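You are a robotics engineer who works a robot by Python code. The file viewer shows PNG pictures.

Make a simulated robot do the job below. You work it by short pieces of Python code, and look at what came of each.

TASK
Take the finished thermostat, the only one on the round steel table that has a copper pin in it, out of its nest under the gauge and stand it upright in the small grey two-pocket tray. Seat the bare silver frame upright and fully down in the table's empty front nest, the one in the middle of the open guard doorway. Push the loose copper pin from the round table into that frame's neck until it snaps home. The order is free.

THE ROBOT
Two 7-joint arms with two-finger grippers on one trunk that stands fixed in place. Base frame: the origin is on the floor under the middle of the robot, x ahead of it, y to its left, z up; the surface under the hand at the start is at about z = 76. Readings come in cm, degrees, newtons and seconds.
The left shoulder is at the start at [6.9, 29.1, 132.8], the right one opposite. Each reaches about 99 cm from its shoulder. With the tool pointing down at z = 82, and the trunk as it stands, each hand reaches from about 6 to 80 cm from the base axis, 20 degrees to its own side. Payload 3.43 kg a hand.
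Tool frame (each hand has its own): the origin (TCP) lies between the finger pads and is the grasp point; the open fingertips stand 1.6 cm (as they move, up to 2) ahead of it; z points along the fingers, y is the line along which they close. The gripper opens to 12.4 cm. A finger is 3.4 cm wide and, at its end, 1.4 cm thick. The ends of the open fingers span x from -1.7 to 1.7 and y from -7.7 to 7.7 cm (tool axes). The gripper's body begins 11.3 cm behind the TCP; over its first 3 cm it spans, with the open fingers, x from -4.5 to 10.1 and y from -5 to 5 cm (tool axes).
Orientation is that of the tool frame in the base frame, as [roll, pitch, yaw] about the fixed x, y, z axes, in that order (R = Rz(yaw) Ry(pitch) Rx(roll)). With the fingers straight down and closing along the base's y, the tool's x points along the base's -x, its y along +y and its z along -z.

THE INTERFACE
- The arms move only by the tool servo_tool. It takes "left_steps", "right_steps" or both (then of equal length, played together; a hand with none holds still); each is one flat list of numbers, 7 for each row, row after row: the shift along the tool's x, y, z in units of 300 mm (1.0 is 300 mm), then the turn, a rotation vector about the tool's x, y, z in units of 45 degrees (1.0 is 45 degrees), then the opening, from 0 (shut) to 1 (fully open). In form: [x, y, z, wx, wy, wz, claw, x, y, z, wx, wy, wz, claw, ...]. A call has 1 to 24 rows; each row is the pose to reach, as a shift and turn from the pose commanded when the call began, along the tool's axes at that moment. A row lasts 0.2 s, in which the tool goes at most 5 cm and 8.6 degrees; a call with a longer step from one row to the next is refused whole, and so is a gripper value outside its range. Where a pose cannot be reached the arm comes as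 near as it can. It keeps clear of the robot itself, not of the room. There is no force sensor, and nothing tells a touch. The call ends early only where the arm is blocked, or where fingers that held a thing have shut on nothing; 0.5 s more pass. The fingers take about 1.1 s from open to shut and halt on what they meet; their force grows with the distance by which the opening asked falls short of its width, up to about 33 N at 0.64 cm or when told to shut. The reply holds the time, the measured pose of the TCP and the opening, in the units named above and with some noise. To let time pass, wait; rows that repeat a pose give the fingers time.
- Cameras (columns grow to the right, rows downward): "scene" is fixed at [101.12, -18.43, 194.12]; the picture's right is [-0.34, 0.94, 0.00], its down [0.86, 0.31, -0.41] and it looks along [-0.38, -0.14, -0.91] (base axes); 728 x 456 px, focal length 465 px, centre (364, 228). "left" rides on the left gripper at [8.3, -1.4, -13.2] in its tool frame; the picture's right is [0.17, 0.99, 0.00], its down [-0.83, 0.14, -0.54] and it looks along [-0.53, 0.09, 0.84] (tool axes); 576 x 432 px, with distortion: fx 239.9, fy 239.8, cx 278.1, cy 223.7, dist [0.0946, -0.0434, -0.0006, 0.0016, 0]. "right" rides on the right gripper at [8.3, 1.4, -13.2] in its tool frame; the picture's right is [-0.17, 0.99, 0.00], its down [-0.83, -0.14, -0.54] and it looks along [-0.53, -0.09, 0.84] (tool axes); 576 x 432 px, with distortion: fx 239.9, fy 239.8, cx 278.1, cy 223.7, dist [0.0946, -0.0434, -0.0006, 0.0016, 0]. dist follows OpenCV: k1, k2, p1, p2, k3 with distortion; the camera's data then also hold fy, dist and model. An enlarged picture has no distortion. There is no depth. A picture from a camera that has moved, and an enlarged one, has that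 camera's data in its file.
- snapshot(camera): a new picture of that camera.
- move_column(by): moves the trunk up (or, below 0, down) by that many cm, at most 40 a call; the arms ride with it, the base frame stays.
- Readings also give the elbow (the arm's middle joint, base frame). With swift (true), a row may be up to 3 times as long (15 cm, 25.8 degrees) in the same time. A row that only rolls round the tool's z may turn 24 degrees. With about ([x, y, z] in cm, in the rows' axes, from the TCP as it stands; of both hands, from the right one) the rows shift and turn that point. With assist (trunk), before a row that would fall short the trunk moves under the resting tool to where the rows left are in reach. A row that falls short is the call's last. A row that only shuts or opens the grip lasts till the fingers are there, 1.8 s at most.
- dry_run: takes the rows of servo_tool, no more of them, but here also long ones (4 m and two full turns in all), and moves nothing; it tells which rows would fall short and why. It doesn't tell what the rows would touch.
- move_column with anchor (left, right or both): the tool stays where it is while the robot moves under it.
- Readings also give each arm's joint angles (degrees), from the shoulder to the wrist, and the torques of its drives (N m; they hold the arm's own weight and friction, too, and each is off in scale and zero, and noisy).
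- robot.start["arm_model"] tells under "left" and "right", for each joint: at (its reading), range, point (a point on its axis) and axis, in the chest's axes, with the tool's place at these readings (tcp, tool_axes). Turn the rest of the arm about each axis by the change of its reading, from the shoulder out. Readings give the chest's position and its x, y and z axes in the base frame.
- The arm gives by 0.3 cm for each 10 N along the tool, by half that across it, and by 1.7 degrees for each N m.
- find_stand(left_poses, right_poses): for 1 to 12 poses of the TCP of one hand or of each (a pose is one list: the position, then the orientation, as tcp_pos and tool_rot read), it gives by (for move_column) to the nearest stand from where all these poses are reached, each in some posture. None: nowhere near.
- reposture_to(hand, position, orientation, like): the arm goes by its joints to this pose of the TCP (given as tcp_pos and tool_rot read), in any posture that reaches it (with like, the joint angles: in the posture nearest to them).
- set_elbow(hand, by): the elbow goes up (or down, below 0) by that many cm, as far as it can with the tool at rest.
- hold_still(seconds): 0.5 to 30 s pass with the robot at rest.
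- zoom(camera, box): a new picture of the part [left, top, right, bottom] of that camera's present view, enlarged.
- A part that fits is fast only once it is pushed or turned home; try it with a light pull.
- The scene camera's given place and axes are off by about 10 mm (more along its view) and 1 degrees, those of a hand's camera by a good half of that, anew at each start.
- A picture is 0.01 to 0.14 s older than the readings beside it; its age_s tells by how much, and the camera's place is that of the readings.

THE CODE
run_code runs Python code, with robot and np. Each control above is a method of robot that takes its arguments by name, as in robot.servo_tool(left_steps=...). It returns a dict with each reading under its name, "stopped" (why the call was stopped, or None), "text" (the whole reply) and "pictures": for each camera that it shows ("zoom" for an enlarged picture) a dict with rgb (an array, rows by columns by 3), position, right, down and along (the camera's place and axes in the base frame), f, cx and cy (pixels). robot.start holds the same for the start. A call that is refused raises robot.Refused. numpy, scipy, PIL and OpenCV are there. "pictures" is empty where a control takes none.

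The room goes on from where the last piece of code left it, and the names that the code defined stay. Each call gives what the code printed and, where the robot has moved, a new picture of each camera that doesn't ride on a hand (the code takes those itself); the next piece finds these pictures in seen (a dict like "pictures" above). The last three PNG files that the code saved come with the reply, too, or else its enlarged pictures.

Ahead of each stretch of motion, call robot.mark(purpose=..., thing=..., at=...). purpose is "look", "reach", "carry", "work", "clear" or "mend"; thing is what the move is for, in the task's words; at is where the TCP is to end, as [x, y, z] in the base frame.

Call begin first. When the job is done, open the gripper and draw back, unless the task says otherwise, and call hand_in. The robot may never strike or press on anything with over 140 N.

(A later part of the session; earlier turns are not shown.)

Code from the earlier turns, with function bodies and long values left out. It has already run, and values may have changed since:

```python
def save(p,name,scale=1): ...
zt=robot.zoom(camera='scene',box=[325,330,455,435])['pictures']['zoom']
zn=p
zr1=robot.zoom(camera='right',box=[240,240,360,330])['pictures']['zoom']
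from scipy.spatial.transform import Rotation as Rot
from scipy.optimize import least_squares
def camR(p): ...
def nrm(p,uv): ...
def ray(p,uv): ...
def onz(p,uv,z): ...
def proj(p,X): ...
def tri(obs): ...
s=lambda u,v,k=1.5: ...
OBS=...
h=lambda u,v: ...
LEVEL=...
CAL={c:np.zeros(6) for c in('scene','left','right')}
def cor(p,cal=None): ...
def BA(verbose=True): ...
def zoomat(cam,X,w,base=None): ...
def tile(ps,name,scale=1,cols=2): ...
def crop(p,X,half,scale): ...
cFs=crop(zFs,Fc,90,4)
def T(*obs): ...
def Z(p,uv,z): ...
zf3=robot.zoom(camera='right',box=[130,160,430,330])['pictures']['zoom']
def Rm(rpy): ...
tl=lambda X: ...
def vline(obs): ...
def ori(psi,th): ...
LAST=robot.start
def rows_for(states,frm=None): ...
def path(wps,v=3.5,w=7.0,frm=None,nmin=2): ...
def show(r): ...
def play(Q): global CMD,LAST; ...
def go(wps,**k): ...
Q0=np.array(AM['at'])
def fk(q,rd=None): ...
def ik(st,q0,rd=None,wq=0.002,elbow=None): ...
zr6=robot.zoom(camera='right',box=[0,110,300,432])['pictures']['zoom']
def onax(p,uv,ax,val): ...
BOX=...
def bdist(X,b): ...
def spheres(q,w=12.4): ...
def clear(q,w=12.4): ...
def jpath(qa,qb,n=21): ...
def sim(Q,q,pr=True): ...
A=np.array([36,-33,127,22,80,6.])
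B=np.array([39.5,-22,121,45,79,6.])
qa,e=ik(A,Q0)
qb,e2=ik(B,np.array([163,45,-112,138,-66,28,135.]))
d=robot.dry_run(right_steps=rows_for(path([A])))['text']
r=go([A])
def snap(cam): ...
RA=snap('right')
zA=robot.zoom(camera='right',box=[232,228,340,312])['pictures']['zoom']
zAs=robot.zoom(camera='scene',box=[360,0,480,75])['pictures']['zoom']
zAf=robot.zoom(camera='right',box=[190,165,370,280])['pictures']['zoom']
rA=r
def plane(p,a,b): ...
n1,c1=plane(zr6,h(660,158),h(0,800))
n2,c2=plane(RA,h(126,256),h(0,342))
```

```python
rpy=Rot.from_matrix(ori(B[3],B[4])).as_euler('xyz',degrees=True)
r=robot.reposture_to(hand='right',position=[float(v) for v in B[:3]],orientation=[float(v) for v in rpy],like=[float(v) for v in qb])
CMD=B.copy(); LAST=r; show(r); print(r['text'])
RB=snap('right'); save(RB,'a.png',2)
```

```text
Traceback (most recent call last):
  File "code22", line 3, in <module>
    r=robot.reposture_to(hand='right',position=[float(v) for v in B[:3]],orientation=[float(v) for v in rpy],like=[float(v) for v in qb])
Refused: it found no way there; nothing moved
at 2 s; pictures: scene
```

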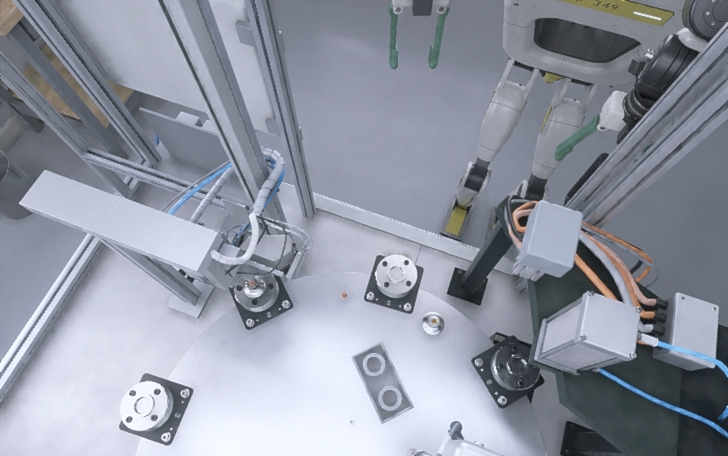

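```python
qn=np.array(LAST['right_joint angles']); print(qn)
def jpath(qa,qb,n=21,w=6):
    C=[clear(qa+u*(qb-qa),w) for u in np.linspace(0,1,n)]; Pp=np.array([c[2] for c in C]); a,b=Pp[0],Pp[-1]
    t=np.clip((Pp-a)@(b-a)/((b-a)@(b-a)),0,1); dev=np.linalg.norm(Pp-a-t[:,None]*(b-a),axis=1).max()
    m=min(C,key=lambda c:c[0]); return m[0],m[1],dev,min(a[2],b[2])-Pp[:,2].min()
out=[]
for x in (41,44,48,52):
  for y in (-26,-20):
    for z in (112,118):
      for psi,th in((45,75),(45,60),(65,70)):
        for q1 in (135,155):
            st=np.array([x,y,z,psi,th,6]); q,e=ik(st,np.array([q1,40,-100,130,-65,20,170-psi]))
            if e<0.1: out.append((*jpath(qn,q),st[:5],q.round(0),fk(q)[2][3].round(0)))
out.sort(key=lambda o:-o[0])
for o in out[:60]: print('%.1f %s dev %.1f sink %.1f'%o[:4],*o[4:])
```

```text
[ 23.5 132.3  37.6 139.7 -61.1  41.7 148.6]
9.7 panel dev 7.8 sink 0.0 [ 44 -26 118  45  60] [146.  67. -94. 143. -69.  10. 128.] [ 22. -63. 142.]
9.6 panel dev 7.6 sink 0.0 [ 44 -26 118  45  60] [ 153.   67. -103.  143.  -65.   10.  128.] [ 22. -63. 144.]
9.3 panel dev 5.2 sink 0.0 [ 44 -20 118  45  60] [ 170.   50. -127.  144.  -47.    5.  139.] [ 24. -57. 154.]
9.3 panel dev 5.2 sink 0.0 [ 44 -20 118  45  60] [ 170.   50. -127.  144.  -47.    5.  139.] [ 24. -57. 154.]
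8.9 panel dev 6.4 sink 0.1 [ 41 -26 118  45  75] [ 157.   55. -104.  141.  -72.   21.  135.] [ 26. -59. 149.]
8.6 panel dev 7.7 sink 0.0 [ 41 -26 112  65  70] [ 148.   62. -108.  141.  -65.   13.  107.] [ 25. -62. 143.]
8.5 panel dev 7.0 sink 0.0 [ 41 -26 118  65  70] [148.  62. -95. 139. -74.  23. 109.] [ 24. -62. 144.]
8.5 panel dev 6.7 sink 0.0 [ 41 -26 118  65  70] [ 155.   62. -104.  139.  -69.   23.  109.] [ 23. -61. 146.]
8.2 panel dev 8.0 sink 0.0 [ 41 -26 112  65  70] [141.  63. -99. 141. -70.  13. 107.] [ 25. -62. 141.]
7.6 panel dev 6.7 sink 0.1 [ 41 -26 118  45  75] [151.  56. -96. 141. -77.  21. 135.] [ 27. -59. 147.]
7.6 panel dev 6.8 sink 0.2 [ 44 -26 118  45  75] [ 155.   53. -106.  135.  -72.   20.  130.] [ 27. -58. 149.]
7.5 panel dev 8.4 sink 0.0 [ 48 -26 118  45  60] [144.  64. -96. 136. -68.   9. 123.] [ 24. -62. 142.]
7.5 panel dev 8.9 sink 0.0 [ 48 -26 112  45  60] [ 144.   64. -109.  137.  -59.   -1.  119.] [ 24. -62. 141.]
7.5 panel dev 8.2 sink 0.0 [ 48 -26 118  45  60] [ 151.   64. -105.  136.  -64.    9.  123.] [ 23. -62. 144.]
7.2 panel dev 9.2 sink 0.0 [ 48 -26 112  45  60] [ 137.   65. -100.  137.  -63.   -1.  119.] [ 25. -63. 139.]
7.0 panel dev 7.9 sink 0.0 [ 44 -26 112  65  70] [ 147.   60. -109.  135.  -65.   13.  104.] [ 26. -61. 143.]
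6.9 panel dev 7.1 sink 0.0 [ 44 -26 118  65  70] [ 153.   59. -105.  133.  -69.   23.  105.] [ 25. -60. 146.]
6.9 panel dev 7.4 sink 0.0 [ 41 -26 112  45  75] [ 150.   55. -109.  143.  -69.   10.  135.] [ 28. -59. 146.]
6.9 panel dev 7.4 sink 0.0 [ 44 -26 118  65  70] [146.  60. -96. 133. -74.  22. 105.] [ 26. -61. 144.]
6.8 panel dev 8.3 sink 0.0 [ 44 -26 112  65  70] [ 140.   61. -100.  135.  -69.   13.  103.] [ 27. -61. 141.]
6.5 panel dev 7.2 sink 0.1 [ 44 -26 118  45  75] [149.  54. -97. 135. -78.  20. 130.] [ 28. -58. 147.]
6.5 panel dev 5.4 sink 0.0 [ 41 -20 118  65  70] [ 153.   52. -102.  140.  -64.   20.  120.] [ 28. -57. 149.]
6.3 panel dev 7.1 sink 0.0 [ 48 -20 118  45  60] [ 149.   53. -104.  137.  -62.    5.  133.] [ 28. -58. 147.]
6.1 panel dev 7.7 sink 0.0 [ 41 -26 112  45  75] [ 143.   56. -100.  143.  -74.   10.  135.] [ 28. -59. 144.]
5.9 panel dev 7.7 sink 0.0 [ 44 -26 112  45  75] [ 149.   53. -110.  137.  -69.   10.  130.] [ 29. -58. 146.]
5.6 panel dev 7.5 sink 0.3 [ 48 -26 118  45  75] [ 153.   50. -108.  127.  -72.   19.  125.] [ 28. -57. 149.]
5.5 panel dev 5.8 sink 0.0 [ 44 -20 118  65  70] [ 151.   50. -103.  134.  -65.   20.  115.] [ 29. -57. 148.]
5.4 panel dev 9.2 sink 0.0 [ 52 -26 112  45  60] [ 142.   61. -110.  130.  -57.    1.  115.] [ 26. -61. 142.]
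5.4 panel dev 8.7 sink 0.0 [ 52 -26 118  45  60] [ 149.   60. -107.  128.  -62.    9.  118.] [ 25. -61. 144.]
5.3 panel dev 5.6 sink 0.0 [ 41 -20 118  65  70] [147.  52. -94. 140. -69.  20. 120.] [ 29. -57. 146.]
5.3 panel dev 7.5 sink 0.0 [ 48 -20 118  45  60] [143.  54. -95. 137. -66.   5. 133.] [ 29. -58. 145.]
5.3 panel dev 9.1 sink 0.0 [ 52 -26 118  45  60] [142.  61. -98. 128. -67.   8. 118.] [ 26. -61. 142.]
5.3 panel dev 9.6 sink 0.0 [ 52 -26 112  45  60] [ 136.   62. -101.  129.  -62.    0.  115.] [ 27. -61. 140.]
5.2 panel dev 8.1 sink 0.0 [ 44 -26 112  45  75] [ 142.   54. -101.  137.  -74.   10.  130.] [ 29. -58. 144.]
5.1 panel dev 8.0 sink 0.3 [ 48 -26 118  45  75] [ 148.   51. -100.  127.  -77.   18.  124.] [ 29. -57. 147.]
5.0 panel dev 8.3 sink 0.0 [ 48 -26 112  65  70] [ 145.   57. -110.  127.  -64.   14.   99.] [ 28. -60. 144.]
4.9 panel dev 8.0 sink 0.0 [ 52 -20 118  45  60] [ 148.   51. -105.  129.  -60.    5.  127.] [ 30. -57. 146.]
4.9 panel dev 8.8 sink 0.0 [ 48 -26 112  65  70] [ 139.   58. -102.  127.  -69.   13.   98.] [ 28. -60. 142.]
4.8 panel dev 7.7 sink 0.0 [ 48 -26 118  65  70] [ 151.   56. -107.  125.  -68.   22.  100.] [ 27. -59. 146.]
4.7 panel dev 5.2 sink 0.0 [ 41 -20 118  45  75] [ 156.   44. -102.  140.  -68.   19.  145.] [ 30. -54. 152.]
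4.7 panel dev 8.2 sink 0.0 [ 48 -26 118  65  70] [145.  57. -98. 125. -73.  21. 100.] [ 28. -59. 144.]
4.6 panel dev 8.2 sink 0.0 [ 48 -20 112  45  60] [ 142.   53. -108.  138.  -58.   -5.  130.] [ 30. -58. 144.]
4.6 panel dev 8.1 sink 0.0 [ 48 -26 112  45  75] [ 147.   51. -111.  129.  -68.   10.  124.] [ 30. -57. 146.]
4.5 panel dev 6.5 sink 0.0 [ 41 -20 112  65  70] [ 146.   51. -106.  142.  -62.    9.  118.] [ 30. -57. 146.]
4.4 panel dev 6.2 sink 0.0 [ 44 -20 118  65  70] [145.  51. -95. 134. -70.  19. 115.] [ 30. -57. 146.]
4.3 panel dev 6.7 sink 0.0 [ 48 -20 118  65  70] [ 149.   48. -105.  126.  -65.   20.  109.] [ 31. -55. 148.]
4.1 panel dev 8.6 sink 0.0 [ 48 -20 112  45  60] [136.  54. -99. 138. -63.  -5. 130.] [ 30. -58. 141.]
4.1 panel dev 8.5 sink 0.0 [ 52 -20 118  45  60] [142.  52. -97. 129. -65.   5. 127.] [ 30. -57. 144.]
4.0 panel dev 5.7 sink 0.0 [ 44 -20 118  45  75] [ 154.   43. -104.  135.  -69.   18.  140.] [ 31. -53. 151.]
3.9 panel dev 8.6 sink 0.0 [ 48 -26 112  45  75] [ 141.   52. -103.  129.  -73.   10.  124.] [ 31. -57. 144.]
3.8 panel dev 6.9 sink 0.0 [ 44 -20 112  65  70] [ 145.   50. -107.  136.  -62.   10.  114.] [ 31. -57. 145.]
3.7 panel dev 6.9 sink 0.0 [ 41 -20 112  65  70] [140.  52. -98. 142. -67.  10. 119.] [ 31. -57. 143.]
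3.7 panel dev 5.5 sink 0.0 [ 41 -20 118  45  75] [150.  45. -95. 140. -73.  19. 145.] [ 31. -54. 150.]
3.6 panel dev 8.2 sink 0.5 [ 52 -26 118  45  75] [ 152.   47. -109.  119.  -71.   19.  119.] [ 30. -55. 149.]
3.6 panel dev 8.7 sink 0.0 [ 52 -20 112  45  60] [ 141.   52. -108.  130.  -56.   -3.  125.] [ 31. -57. 143.]
3.4 panel dev 8.8 sink 0.5 [ 52 -26 118  45  75] [ 147.   48. -102.  119.  -76.   18.  118.] [ 31. -56. 147.]
3.3 panel dev 8.6 sink 0.1 [ 52 -26 112  45  75] [ 146.   48. -112.  121.  -67.   11.  119.] [ 31. -56. 146.]
3.3 panel dev 7.1 sink 0.0 [ 48 -20 118  65  70] [144.  48. -97. 126. -70.  19. 109.] [ 31. -56. 146.]
3.1 panel dev 6.5 sink 0.1 [ 48 -20 118  45  75] [ 152.   42. -105.  127.  -69.   18.  133.] [ 32. -52. 151.]
3.1 panel dev 6.0 sink 0.0 [ 44 -20 118  45  75] [148.  44. -96. 135. -74.  18. 140.] [ 32. -53. 149.]
at 2 s; pictures: none, as the robot has not moved
```

```python
cands=[([44,-26,118,45,75],[155,53,-106,135,-72,20,130]),([48,-26,118,45,60],[148,64,-101,136,-66,9,123]),([44,-26,118,65,70],[151,59,-103,133,-70,23,105]),([48,-20,118,45,60],[149,53,-104,137,-62,5,133]),([48,-26,118,45,75],[153,50,-108,127,-72,19,125]),([52,-26,118,45,60],[146,60,-103,128,-64,9,118]),([41,-26,118,65,70],[150,62,-98,139,-72,23,109])]
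for st,like in cands:
    B=np.array(st+[6.]); rpy=Rot.from_matrix(ori(B[3],B[4])).as_euler('xyz',degrees=True)
    try:
        r=robot.reposture_to(hand='right',position=[float(v) for v in B[:3]],orientation=[float(v) for v in rpy],like=[float(v) for v in like])
    except robot.Refused as ex:
        print(st,ex); continue
    CMD=B.copy(); LAST=r; show(r); print(r['text']); break
RB=snap('right'); save(RB,'a.png',2)
```

```text
t 8.8 stopped None tcp [43.94, -25.95, 118.05] err [-0.06  0.05  0.05] rot err [ 0.   0.  -0.2] w 6.02
  q [154.3, 53.2, -104.0, 135.2, -73.3, 20.0, 130.8] tau [15.29, -6.65, 8.24, -3.58, 0.36, -0.3, 0.03] elbow [26.97, -58.42, 148.49] chest [5.08, -0.03, 133.59]
time: 8.8
left_tcp_pos: [43.01, 6.59, 121.3]
left_tool_rot: [179.9, 0.0, -180.0]
left_width: 12.43
left_joint angles: [155.2, 12.9, -100.5, 112.6, -72.8, 35.8, -168.4]
left_joint torques: [21.0, 3.57, 6.52, -5.6, 0.02, 0.24, 0.05]
left_elbow: [36.2, 34.44, 157.01]
right_tcp_pos: [43.94, -25.95, 118.05]
right_tool_rot: [180.0, 15.0, -135.2]
right_width: 6.02
right_joint angles: [154.3, 53.2, -104.0, 135.2, -73.3, 20.0, 130.8]
right_joint torques: [15.29, -6.65, 8.24, -3.58, 0.36, -0.3, 0.03]
right_elbow: [26.97, -58.42, 148.49]
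trunk travel left (down, up): [-48.2, 10.9]
chest position: [5.08, -0.03, 133.59]
chest axes: [[0.908, 0.0, -0.4189], [0.0, 1.0, -0.0001], [0.4189, 0.0001, 0.908]]
at 9 s; pictures: scene, a.png
```

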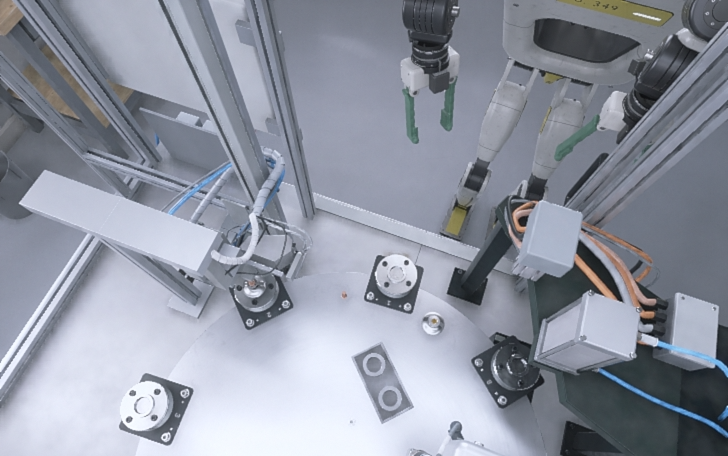

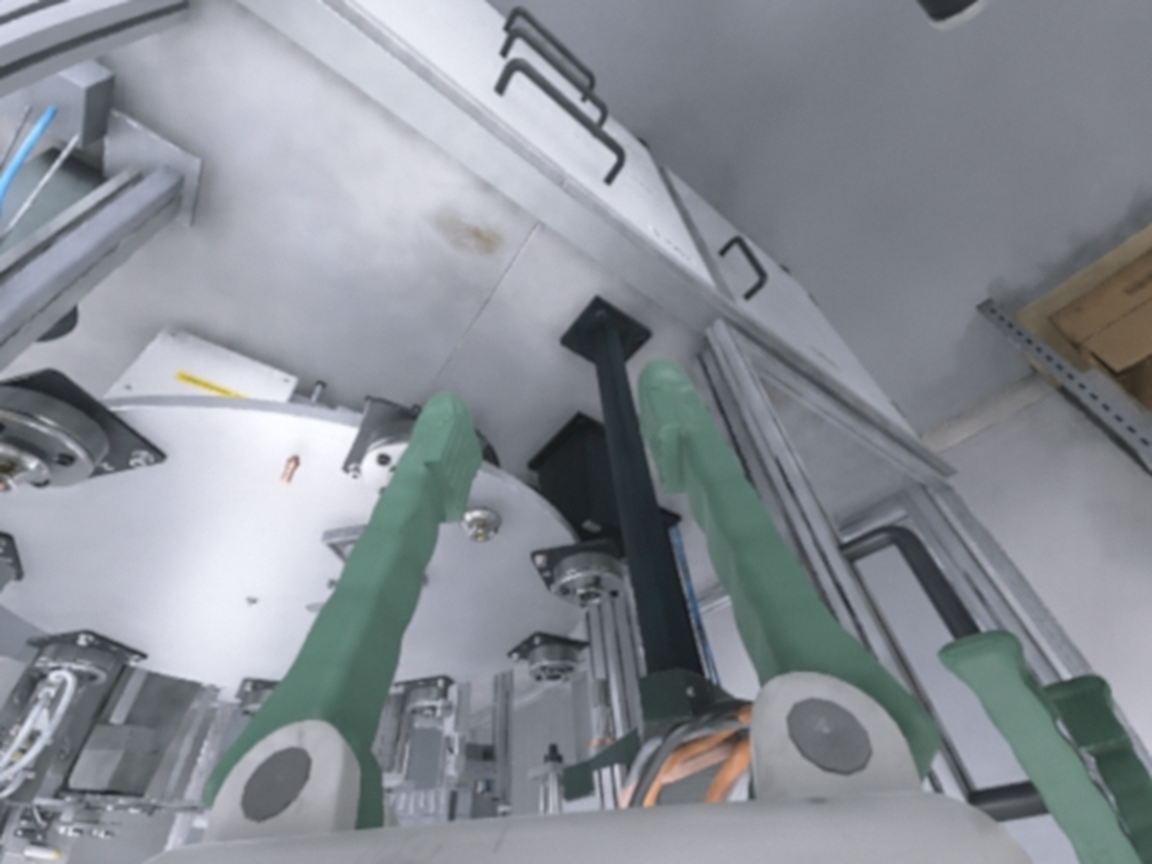

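```python
def zm(cam,box):
    z=robot.zoom(camera=cam,box=[float(v) for v in box])['pictures']['zoom']; z['cam']=cam; return z
rB=LAST
zB1=zm('right',[0,165,200,290]); zB2=zm('right',[215,235,325,320]); zB3=zm('right',[0,300,130,432]); zBs=zm('scene',[370,0,490,150]); zB4=zm('right',[255,130,345,200])
tile([zB1,zB2],'a.png',1.5,1); save(zBs,'b.png',2); tile([zB3,zB4],'c.png',1.5,1)
BOX['panel']=([42,-105,106],[52,-57.5,175])
q=sim(path([[50,-20.5,116,45,77,5],[60,-18.5,113,52,74,4.5],[74,-16.5,106.5,80,68,4.5]]),np.array(LAST['right_joint angles']))
```

```text
[ 45. -25. 118.  45.  75.   6.] [ 153.   51. -104.  134.  -73.   19.  131.] el [ 28. -57. 149.] 7.3 panel e0.00
[ 46. -23. 117.  45.  76.   6.] [ 152.   47. -105.  131.  -72.   18.  132.] el [ 30. -55. 149.] 5.6 panel e0.00
[ 48. -21. 117.  45.  77.   5.] [ 149.   42. -105.  126.  -71.   17.  131.] el [ 33. -53. 149.] 4.1 panel e0.00
[ 51. -20. 116.  45.  77.   5.] [ 147.   39. -106.  121.  -70.   16.  128.] el [ 34. -51. 149.] 3.7 panel e0.00
[ 54. -20. 115.  46.  76.   5.] [ 146.   37. -108.  115.  -69.   15.  123.] el [ 35. -50. 149.] 3.6 panel e0.00
[ 57. -19. 114.  49.  75.   5.] [ 144.   35. -109.  109.  -67.   15.  117.] el [ 36. -49. 148.] 3.7 panel e0.00
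[ 60. -19. 113.  52.  74.   5.] [ 142.   34. -110.  103.  -64.   16.  110.] el [ 37. -48. 147.] 4.1 panel e0.00
[ 63. -18. 112.  55.  73.   4.] [ 140.   32. -112.   96.  -62.   17.  103.] el [ 39. -47. 146.] 4.8 panel e0.00
[ 66. -18. 111.  60.  72.   4.] [ 138.   29. -113.   89.  -59.   20.   94.] el [ 40. -45. 145.] 5.9 panel e0.00
[ 68. -17. 109.  66.  71.   4.] [ 136.   26. -116.   81.  -56.   24.   85.] el [ 41. -43. 144.] 6.0 post e0.00
[ 71. -17. 108.  73.  69.   4.] [ 133.   22. -119.   71.  -53.   31.   75.] el [ 42. -41. 143.] 6.7 post e0.00
[ 73. -17. 107.  77.  68.   4.] [ 132.   18. -122.   63.  -51.   37.   68.] el [ 43. -39. 142.] 7.6 gauge e0.00
[ 74. -16. 107.  80.  68.   4.] [ 131.   16. -124.   58.  -50.   40.   65.] el [ 44. -37. 141.] 7.1 gauge e0.00
at 9 s; pictures: a.png, b.png, c.png
```

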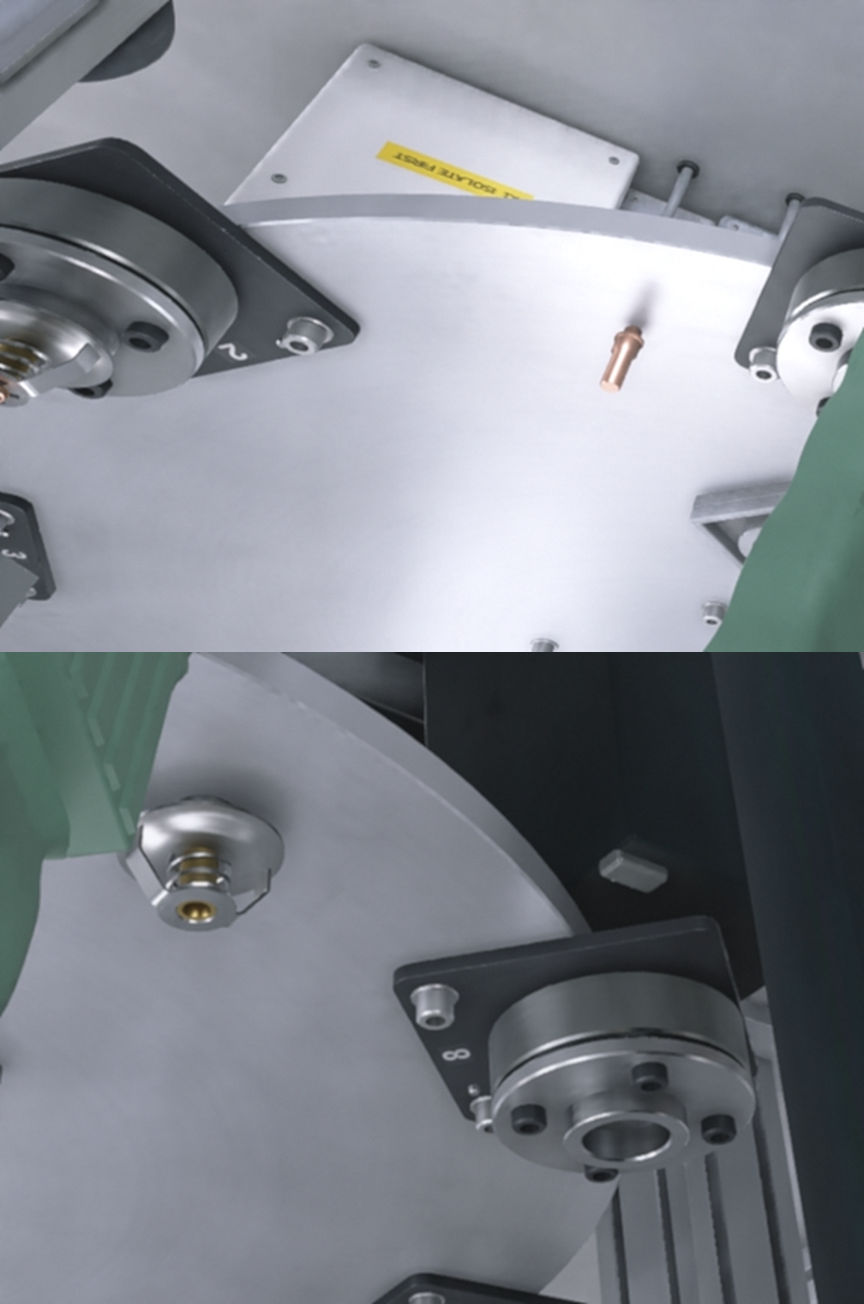

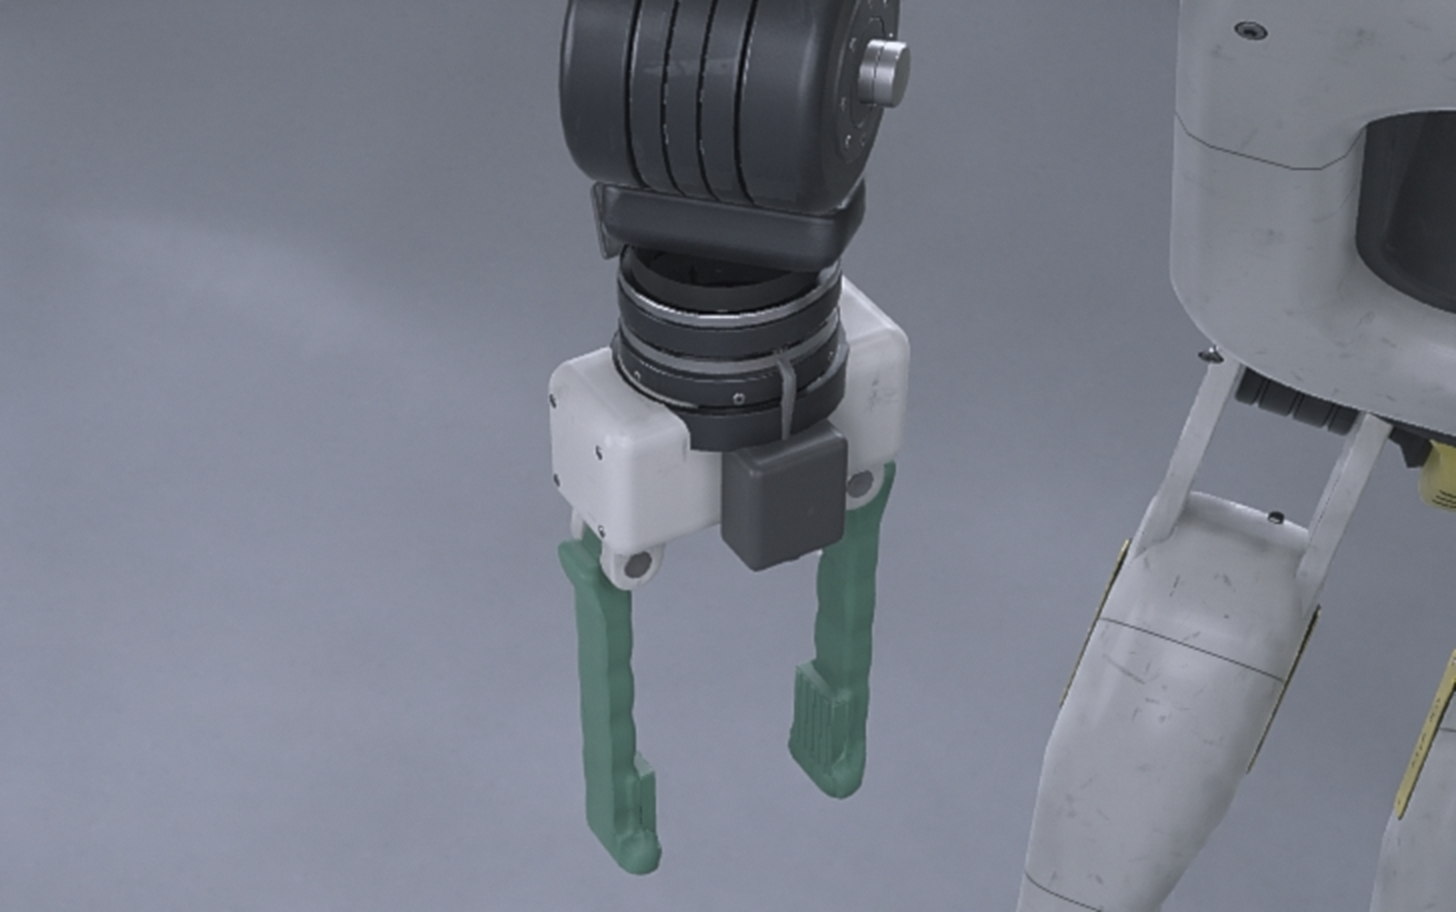

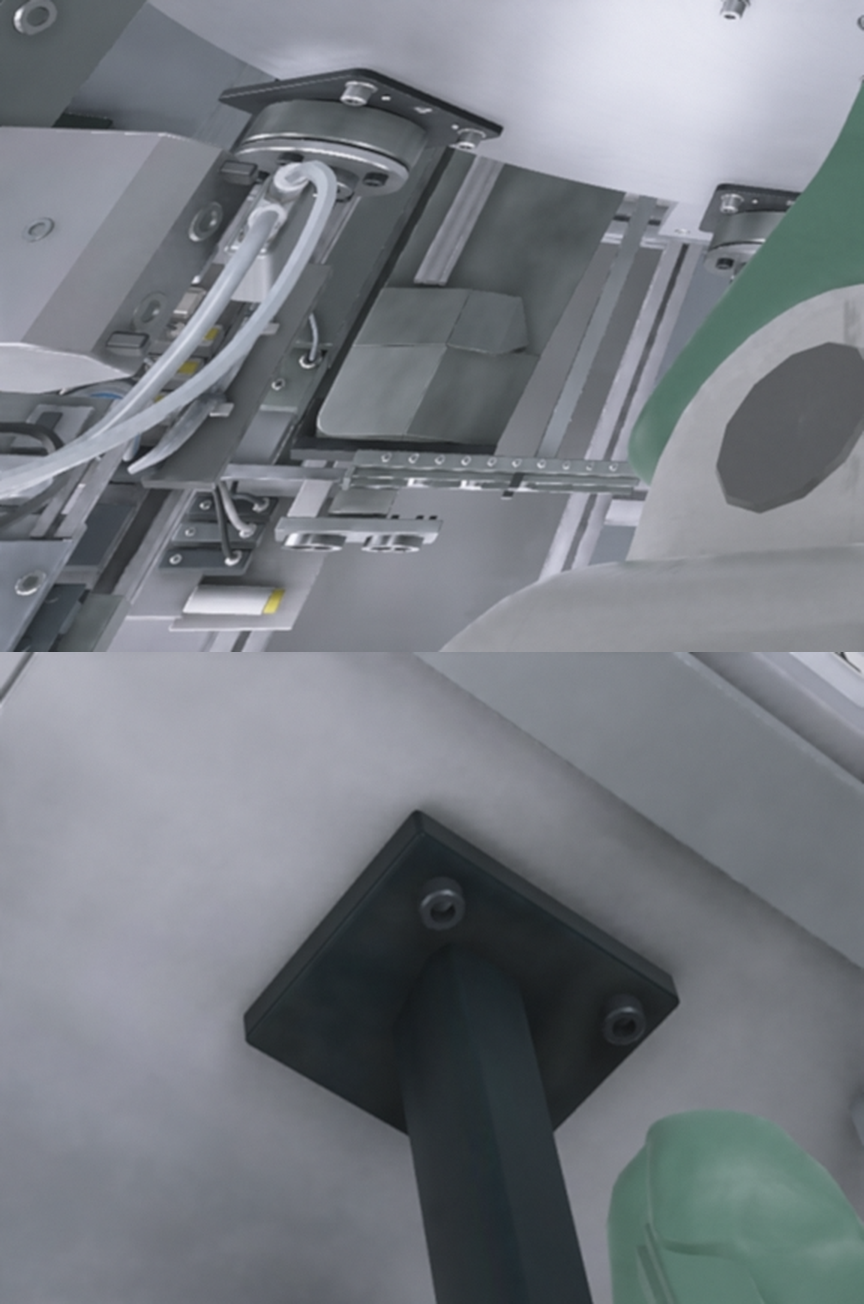

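```python
for k,uv in {'pintop':(609,386),'n1a':(825,342),'n1p1':(765,374),'n2p1':(297,345),'n2s1':(142,342),'tscrew':(712,621),'tray2':(692,522)}.items(): OBS[k].append((zB1,s(*uv)))
for k,uv in {'frametop':(197,911),'n8p1':(436,1021),'n8a':(651,1083),'n8b':(529,1126),'n8ring':(627,1139)}.items(): OBS[k].append((zB2,s(uv[0],uv[1]-652)))
OBS['base1'].append((zB4,s(442,910-652)))
OBS['box1']=[(zB1,s(374,63)),(zr1,s(318,99))]; OBS['box2']=[(zB1,s(613,160)),(zr1,s(562,67))]
Q=path([[49,-18.5,116,45,78,5],[60,-17,113,50,76,4.5],[75,-16,106.5,80,68,4.5]],v=3.2)
q=sim(Q,np.array(LAST['right_joint angles']))
d=robot.dry_run(right_steps=rows_for(Q))['text']; print(d); assert d.startswith('every')
r=play(Q)
RC=snap('right'); save(RC,'a.png',2)
```

```text
[ 44. -25. 118.  45.  76.   6.] [ 154.   51. -104.  134.  -73.   20.  132.] el [ 28. -57. 149.] 7.3 panel e0.00
[ 45. -23. 117.  45.  76.   6.] [ 152.   46. -104.  132.  -72.   19.  134.] el [ 30. -55. 150.] 5.6 panel e0.00
[ 47. -20. 117.  45.  77.   5.] [ 150.   41. -104.  128.  -71.   18.  135.] el [ 33. -52. 150.] 4.3 panel e0.00
[ 49. -19. 116.  45.  78.   5.] [ 149.   37. -105.  124.  -71.   17.  134.] el [ 34. -50. 150.] 4.2 panel e0.00
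[ 51. -18. 115.  45.  78.   5.] [ 147.   35. -106.  120.  -70.   17.  131.] el [ 35. -49. 150.] 4.3 panel e0.00
[ 53. -18. 115.  46.  77.   5.] [ 145.   34. -107.  114.  -69.   16.  126.] el [ 36. -48. 149.] 4.6 panel e0.00
[ 56. -17. 114.  48.  77.   5.] [ 144.   32. -109.  108.  -68.   16.  121.] el [ 37. -47. 148.] 5.0 panel e0.00
[ 59. -17. 113.  49.  76.   5.] [ 142.   30. -110.  102.  -66.   16.  115.] el [ 38. -46. 148.] 4.9 green e0.00
[ 62. -17. 112.  52.  75.   4.] [ 141.   29. -112.   96.  -64.   17.  109.] el [ 39. -45. 147.] 4.5 green e0.00
[ 65. -17. 111.  55.  74.   4.] [ 139.   27. -113.   90.  -62.   19.  102.] el [ 40. -44. 146.] 4.7 green e0.00
[ 67. -16. 110.  60.  73.   4.] [ 137.   25. -115.   83.  -59.   22.   93.] el [ 41. -43. 145.] 5.2 green e0.00
[ 70. -16. 109.  66.  72.   4.] [ 135.   22. -118.   76.  -56.   26.   84.] el [ 42. -41. 144.] 5.8 green e0.00
[ 72. -16. 108.  73.  70.   4.] [ 133.   19. -121.   66.  -52.   33.   74.] el [ 43. -39. 143.] 7.1 green e0.00
[ 74. -16. 107.  78.  69.   4.] [ 131.   16. -124.   59.  -50.   39.   68.] el [ 44. -37. 142.] 7.9 gauge e0.00
[ 75. -16. 106.  80.  68.   4.] [ 130.   14. -126.   54.  -49.   43.   65.] el [ 44. -36. 141.] 7.3 gauge e0.00
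every row is in reach
t 12.4 stopped None tcp [75.04, -16.09, 106.49] err [ 0.04 -0.09 -0.01] rot err [0.31 0.04 0.04] w 4.43
  q [129.0, 13.8, -123.2, 52.2, -52.4, 42.0, 61.4] tau [31.24, 0.01, 7.31, -3.61, 0.73, 0.09, 0.08] elbow [44.18, -35.89, 140.5] chest [5.03, 0.05, 133.65]
at 12 s; pictures: scene, a.png
```

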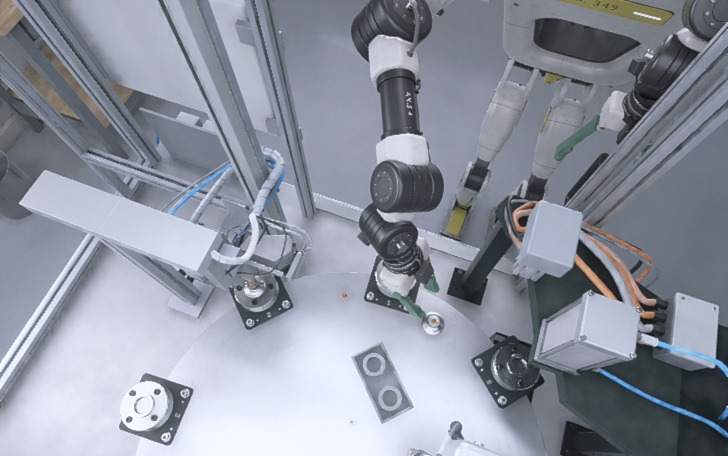

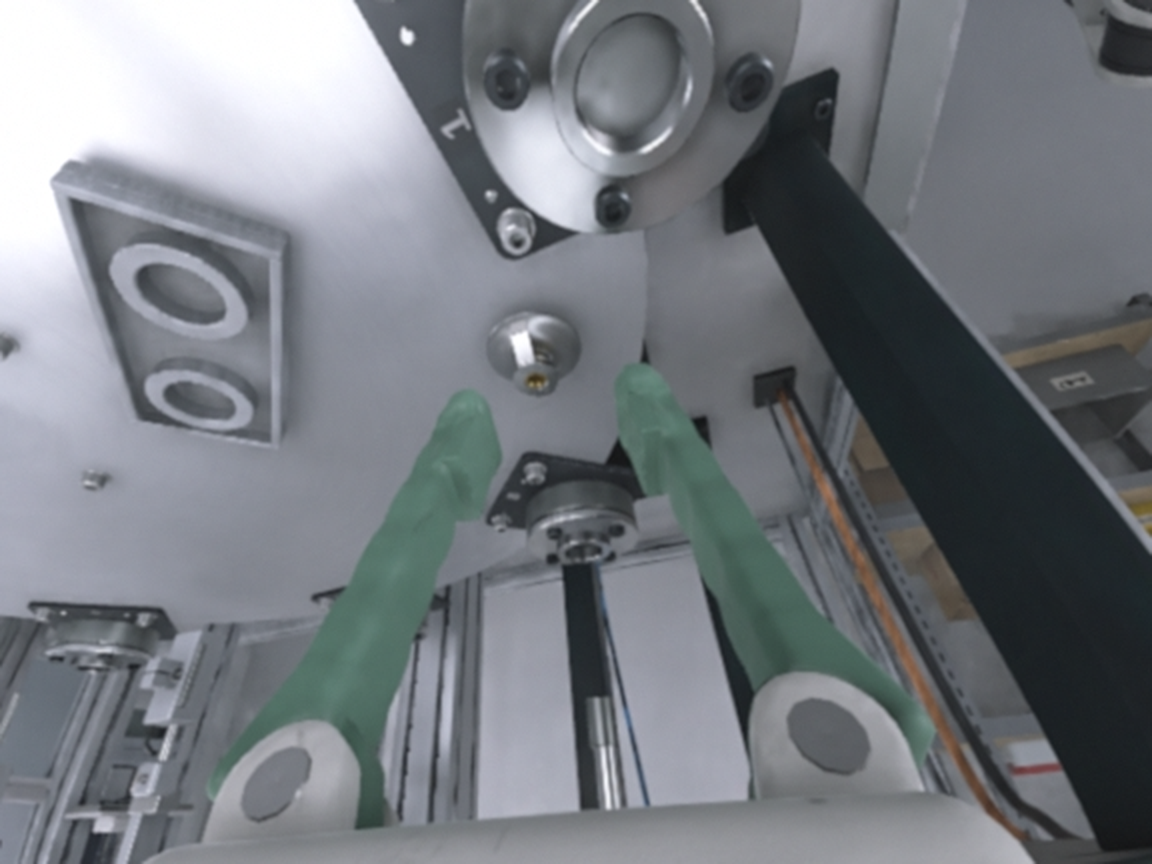

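```python
rC=LAST
zC1=zm('right',[220,0,430,140]); zC2=zm('right',[222,140,318,212]); zC3=zm('right',[10,70,170,255]); zC4=zm('right',[205,170,355,290]); zCs=zm('scene',[370,262,490,337])
tile([zC1,zC2],'a.png',1.5,1); tile([zC3,zC4],'b.png',1.5,1); save(zCs,'c.png',2)
```

```text
at 12 s; pictures: a.png, b.png, c.png
```

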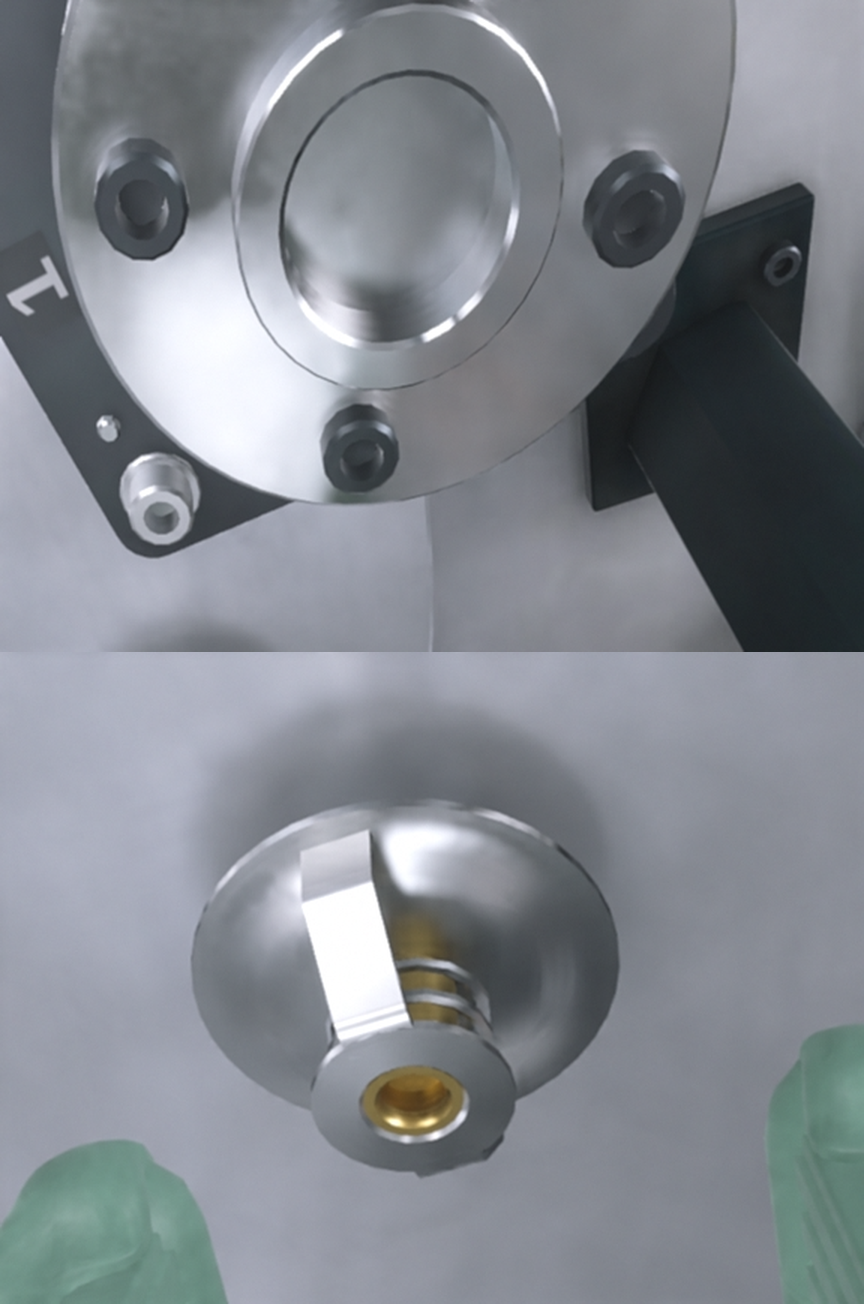

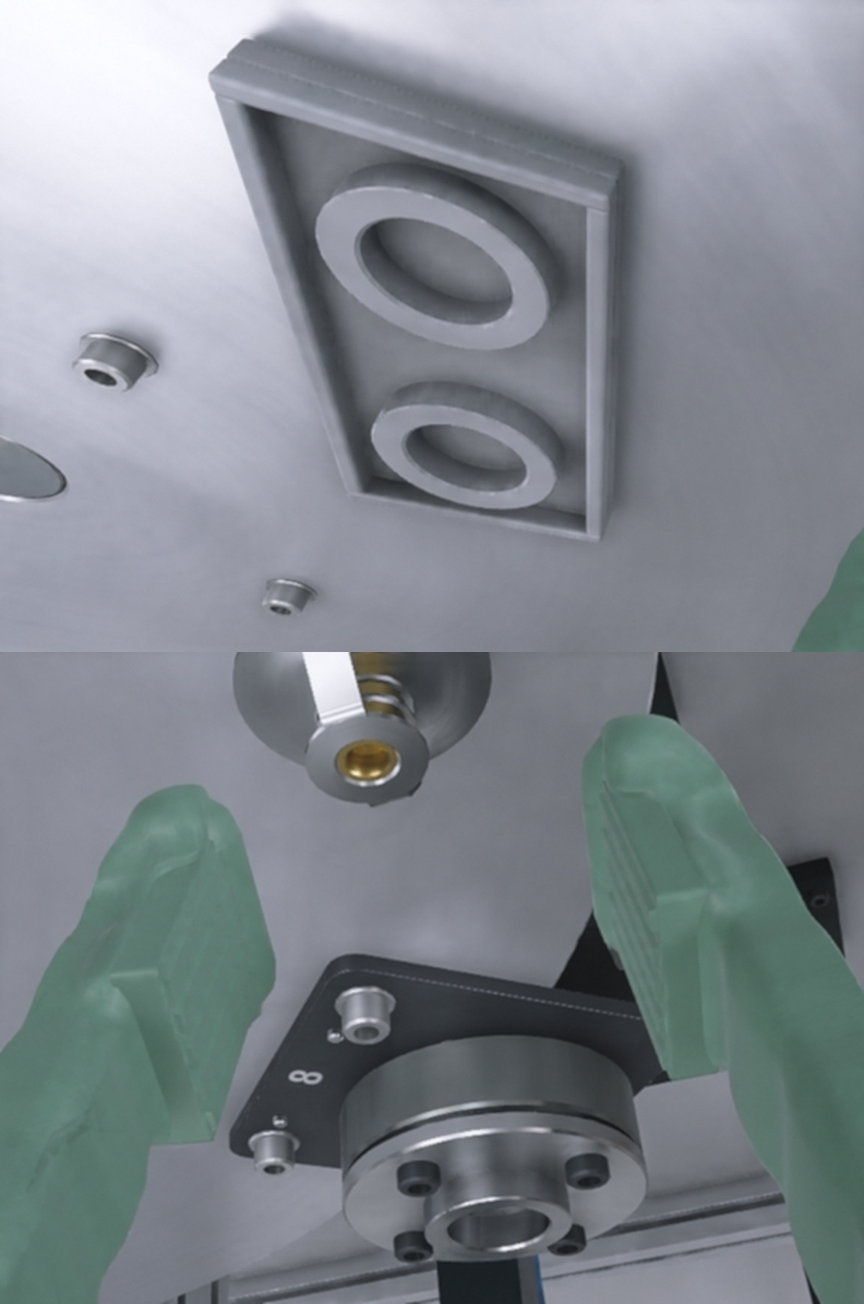

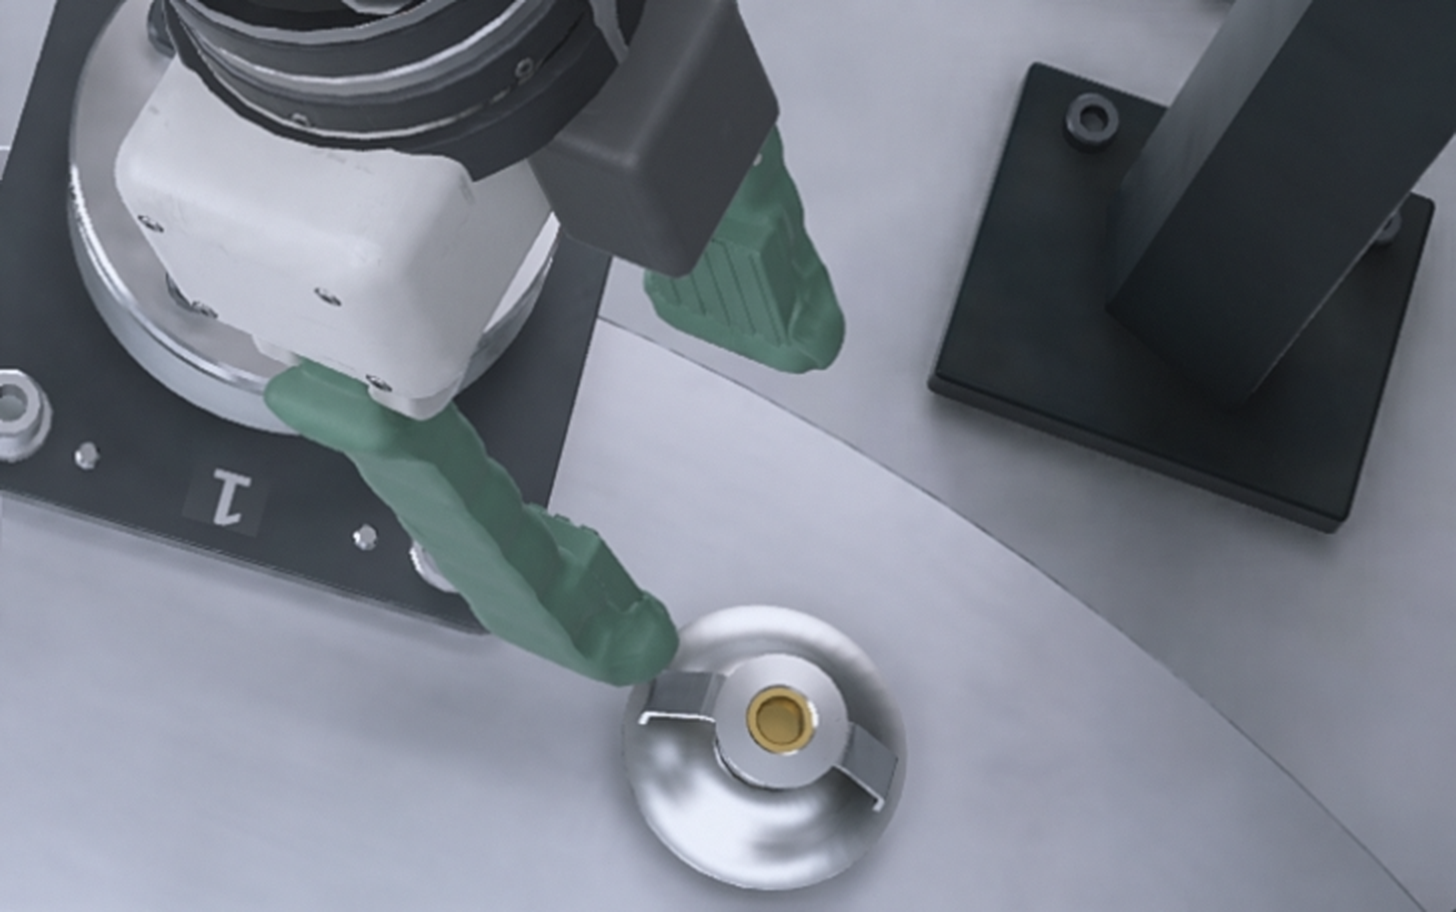

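```python
def fitc(X):
    X=np.array(X)[:,:2]; A=np.c_[2*X,np.ones(len(X))]; c=np.linalg.lstsq(A,(X**2).sum(1),rcond=None)[0]; return c[:2],np.sqrt(c[2]+c[0]**2+c[1]**2)
def circ(p,pts,z):
    c,r_=fitc([Z(p,uv,z) for uv in pts]); print('circ',c,2*r_); return tuple(proj(cor(p),[*c,z]))
s2=lambda u,v:s(u,v-652)
for k,uv in {'n1d':(142,208),'n1b':(632,216),'n1c':(360,457),'base1':(784,267)}.items(): OBS[k].append((zC1,s(*uv)))
OBS['n1ring'].append((zC1,circ(zC1,[s(415,71),s(519,190),s(385,348),s(280,225),s(320,118),s(478,302)],101.2)))
OBS['n1p2']=[(zC1,s(161,520)),(zn,(417,274))]; LEVEL[2].append('n1p2')
OBS['frametop'].append((zC2,s2(414,1105))); OBS['frametop'][0]=(cFs,(374,338))
for k,uv in {'tray2':(208,78),'tray1':(611,198),'tscrew':(101,376)}.items(): OBS[k].append((zC3,s(*uv)))
OBS['pock1'].append((zC3,circ(zC3,[s(316,228),s(385,186),s(549,303),s(480,349)],98.15)))
OBS['pock2'].append((zC3,circ(zC3,[s(371,435),s(425,404),s(556,474),s(500,509)],98.15)))
for k,uv in {'n8p1':(366,1033),'n8p2':(273,1167),'n8a':(588,1179),'n8b':(418,1186),'n8ring':(499,1229)}.items(): OBS[k].append((zC4,s2(*uv)))
OBS['base1'][0]=(zCs,h(1092,118))
def toolpose(rd): return np.array(rd['right_tcp_pos']),Rm(rd['right_tool_rot'])
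# tool-fixed symmetric points: (group, sx, sy, picture, uv, reading)
TOOLOBS=[(0,1,-1,zAf,h(195,485),rA),(0,-1,-1,zAf,h(262,679),rA),(0,1,1,zAf,h(906,377),rA),(0,-1,1,zAf,h(917,591),rA),
(0,-1,-1,zAs,h(463,618),rA),(0,1,-1,zAs,h(450,527),rA),(0,-1,1,zAs,h(877,615),rA),(0,1,1,zAs,h(862,523),rA),
(1,1,-1,zC4,s2(158,970),rC),(1,-1,-1,zC4,s2(213,1141),rC),(1,1,1,zC4,s2(657,895),rC),(1,-1,1,zC4,s2(668,1078),rC),
(2,1,-1,zf3,h(189,403),robot.start),(2,-1,-1,zf3,h(248,523),robot.start),(2,1,1,zf3,h(943,294),robot.start),(2,-1,1,zf3,h(940,432),robot.start)]
STA={}
skey=lambda p:(p['cam'],)+tuple(np.round(p['position'],2))
def orth(R):
    U,_,Vt=np.linalg.svd(R); return U@Vt
def cor(p,cal=None):
    c=CAL[p['cam']]+STA.get(skey(p),0); R=orth(camR(p))
    R2=R@Rot.from_rotvec(np.radians(c[:3])).as_matrix()
    q=dict(p); q['position']=np.array(p['position'])+R@c[3:]; q['right'],q['down'],q['along']=R2.T
    return q
def BA(verbose=True):
    global TP
    names=list(OBS); X0=np.array([tri([(cor(p),uv) for p,uv in OBS[n]])[0] for n in names])
    cams=['scene','left','right']
    sig=np.array([[.7,.7,.7,.7,.7,1.5],[.45]*3+[.4,.4,.6],[.45]*3+[.4,.4,.6]])
    st=sorted({skey(p) for n in names for p,_ in OBS[n] if p['cam']=='right'}); ns=len(st); ssig=np.array([.05]*3+[.025]*3)
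    sg=lambda p:np.hypot(0.7/p['f'],0.0002 if p['cam']=='scene' else 0.0008)
    rows=[(i,cams.index(p['cam']),orth(camR(p)),np.array(p['position']),nrm(p,uv),sg(p),st.index(skey(p)) if p['cam']=='right' else ns) for i,n in enumerate(names) for p,uv in OBS[n]]
    I,C,Rs,Ps,N,SG,SI=[np.array([r[k] for r in rows]) for k in range(7)]
    ng=max(t[0] for t in TOOLOBS)+1; trow=[]
    for g,sx,sy,p,uv,rd in TOOLOBS:
        tp,tR=toolpose(rd); trow.append((g,np.array([sx,sy,1]),cams.index(p['cam']),tR.T@orth(camR(p)),tR.T@(p['position']-tp),nrm(p,uv),0.003 if p['cam']=='right' else 0.0007))
    G,SN,C2,R2,P2,N2,SG2=[np.array([r[k] for r in trow]) for k in range(7)]
    o1=18+6*ns;o2=o1+3*ng
    def pr(X,c,Rs,Ps,N,SG):
        y=np.einsum('nji,nj->ni',Rs,X-Ps)-c[:,3:]
        y=np.einsum('nji,nj->ni',Rot.from_rotvec(np.radians(c[:,:3])).as_matrix(),y)
        return ((y[:,:2]/y[:,2:]-N)/SG[:,None]).ravel()
    def f(v):
        c=v[:18].reshape(3,6);d=np.vstack([v[18:o1].reshape(-1,6),np.zeros(6)]);tp=v[o1:o2].reshape(-1,3);X=v[o2:].reshape(-1,3)
        r=[pr(X[I],c[C]+d[SI],Rs,Ps,N,SG),pr(tp[G]*SN,c[C2],R2,P2,N2,SG2),(c/sig).ravel(),(d[:-1]/ssig).ravel(),(tp[1:,0]-tp[0,0])/0.01]
        for g in LEVEL:
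            z=X[[names.index(n) for n in g],2]; r.append((z-z.mean())/0.02)
        return np.concatenate(r)
    res=least_squares(f,np.concatenate([CAL[c] for c in cams]+[np.zeros(6*ns)]+[[1.25,3,-1.7]]*ng+[X0.ravel()]),loss='soft_l1',f_scale=2)
    sd=np.sqrt(np.diag(np.linalg.inv(res.jac.T@res.jac)))
    for k,c in enumerate(cams): CAL[c]=res.x[6*k:6*k+6]; print(c,CAL[c],sd[6*k:6*k+6])
    for k,key in enumerate(st): STA[key]=res.x[18+6*k:24+6*k]
    print('stations',res.x[18:o1].reshape(-1,6)); TP=res.x[o1:o2].reshape(-1,3); print('pads',TP)
    P={n:res.x[o2+3*i:o2+3+3*i] for i,n in enumerate(names)}
    rr=np.linalg.norm(f(res.x)[:2*len(I)+2*len(G)].reshape(-1,2),axis=1); print('tool res',rr[len(I):].round(1))
    for i,n in enumerate(names):
        if verbose is True or (verbose and n in verbose): print(n,P[n],sd[o2+3*i:o2+3+3*i],rr[:len(I)][I==i].round(1))
    return P
P=BA()
```

```text
circ [ 69.69 -23.34] 2.970511205233709
circ [ 88.11 -21.46] 4.467191287160865
circ [ 92.87 -16.49] 4.50966146312782
scene [-0.11 -0.02 -0.69 -0.65  0.26 -2.49] [0.14 0.11 0.09 0.19 0.25 0.22]
left [ 0.05 -0.02  0.34  0.2  -0.16 -0.4 ] [0.14 0.14 0.12 0.12 0.15 0.27]
right [ 0.34  0.03  0.17  0.14  0.3  -0.69] [0.06 0.08 0.08 0.03 0.13 0.17]
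stations [[ 0.09  0.03 -0.01  0.01 -0.02  0.  ]
 [-0.03  0.05  0.02  0.02  0.01 -0.  ]
 [ 0.03 -0.11 -0.02 -0.03 -0.01  0.  ]
 [-0.05 -0.01  0.02  0.    0.01  0.  ]]
pads [[ 1.21  3.24 -2.21]
 [ 1.21  2.75 -2.01]
 [ 1.21  5.55 -2.27]]
tool res [0.5 1.2 0.6 1.2 0.9 0.8 0.4 0.3 4.2 3.8 3.6 2.2 2.  0.8 1.8 0.6]
pintop [ 77.74 -32.06  99.33] [0.07 0.09 0.21] [0.7 0.7 1.  0.5 0.6]
n1a [ 68.8  -25.97 100.53] [0.06 0.08 0.2 ] [0.4 2.2 0.3 1.2 1. ]
n1b [ 66.94 -21.66 100.52] [0.05 0.08 0.2 ] [2.2 0.8 1.4 1.1]
n1c [ 71.22 -19.74 100.53] [0.04 0.08 0.2 ] [0.3 0.9 1.4 0.1]
n1d [ 73.13 -24.05 100.54] [0.05 0.08 0.2 ] [0.1 1.6 1.7 0.7 0.4]
n1ring [ 70.   -22.85 100.89] [0.05 0.08 0.2 ] [0.7 0.5 1.  0.4]
n2p1 [ 84.03 -43.22  97.64] [0.09 0.11 0.2 ] [2.8 0.4 0.5 2. ]
n2p2 [ 90.32 -48.66  97.64] [0.1  0.12 0.2 ] [0.9 1. ]
n1p1 [ 75.79 -26.65  97.63] [0.06 0.09 0.2 ] [1.  0.1 0.2 1.4]
frametop [ 76.81 -12.07  99.4 ] [0.05 0.09 0.2 ] [0.2 1.5 0.3 0.2 0.7]
n2s1 [ 82.21 -47.06 100.53] [0.09 0.1  0.2 ] [0.6 1.  0.5 0.2]
n2s2 [ 86.62 -48.72 100.52] [0.1 0.1 0.2] [0.4 0.1 0.8]
tray1 [ 84.31 -20.94  97.5 ] [0.06 0.1  0.21] [0.4 1.6 0.8]
tray2 [ 89.44 -25.85  97.61] [0.07 0.11 0.2 ] [0.7 1.2 2.  0.8]
n3a [111.28 -62.93 100.53] [0.14 0.15 0.2 ] [0.3 0.8]
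n3b [109.35 -58.61 100.53] [0.13 0.14 0.2 ] [0.1 0.4]
n3c [113.68 -56.73 100.53] [0.14 0.15 0.2 ] [0.2 0.4]
n3ring [112.46 -59.82 100.9 ] [0.14 0.15 0.2 ] [0.3 0.7]
n3p1 [107.93 -54.59  97.64] [0.13 0.14 0.2 ] [0.2 0.5]
n3p2 [116.28 -54.03  97.63] [0.14 0.15 0.2 ] [0.3 1.1]
n8a [ 76.66   4.7  100.53] [0.06 0.12 0.2 ] [0.6 0.9 0.1 0.1]
n8b [ 81.08   2.99 100.53] [0.06 0.12 0.2 ] [0.7 1.5 0.6 0.5]
n8ring [ 79.67   6.04 100.89] [0.06 0.12 0.2 ] [0.8 1.7 0.2 0.4]
n8p1 [81.1  -0.72 97.64] [0.06 0.12 0.2 ] [1.8 0.7 0.7 0.2]
n8p2 [86.59  5.45 97.63] [0.08 0.14 0.2 ] [1.8 1.  0.7]
base1 [56.01 -8.18 78.22] [0.06 0.09 0.23] [0.8 0.5 1.5 1.1 0.7 0.8]
hex1 [ 77.3  -41.88 121.65] [0.08 0.08 0.21] [0.7 1.2]
hex2 [ 78.04 -40.71 121.71] [0.08 0.09 0.21] [0.7 1.2]
Tpin [ 83.69 -50.13 105.81] [0.14 0.11 0.22] [0.1 0.1]
tscrew [101.03 -21.34  96.93] [0.08 0.13 0.2 ] [0.3 2.  0.3 0.2 0.5]
pock1 [ 89.28 -20.91  97.79] [0.07 0.11 0.2 ] [0.1 0.7 0.3]
pock2 [ 94.25 -15.71  97.79] [0.07 0.12 0.2 ] [0.  0.5 0.3]
box1 [ 87.37 -48.41  77.44] [0.51 0.17 0.58] [0.7 0.8]
box2 [ 87.34 -36.25  77.53] [0.57 0.13 0.65] [0.7 0.8]
n1p2 [ 75.21 -18.27  97.64] [0.05 0.09 0.2 ] [0.6 0.9]
at 12 s; pictures: none, as the robot has not moved
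```

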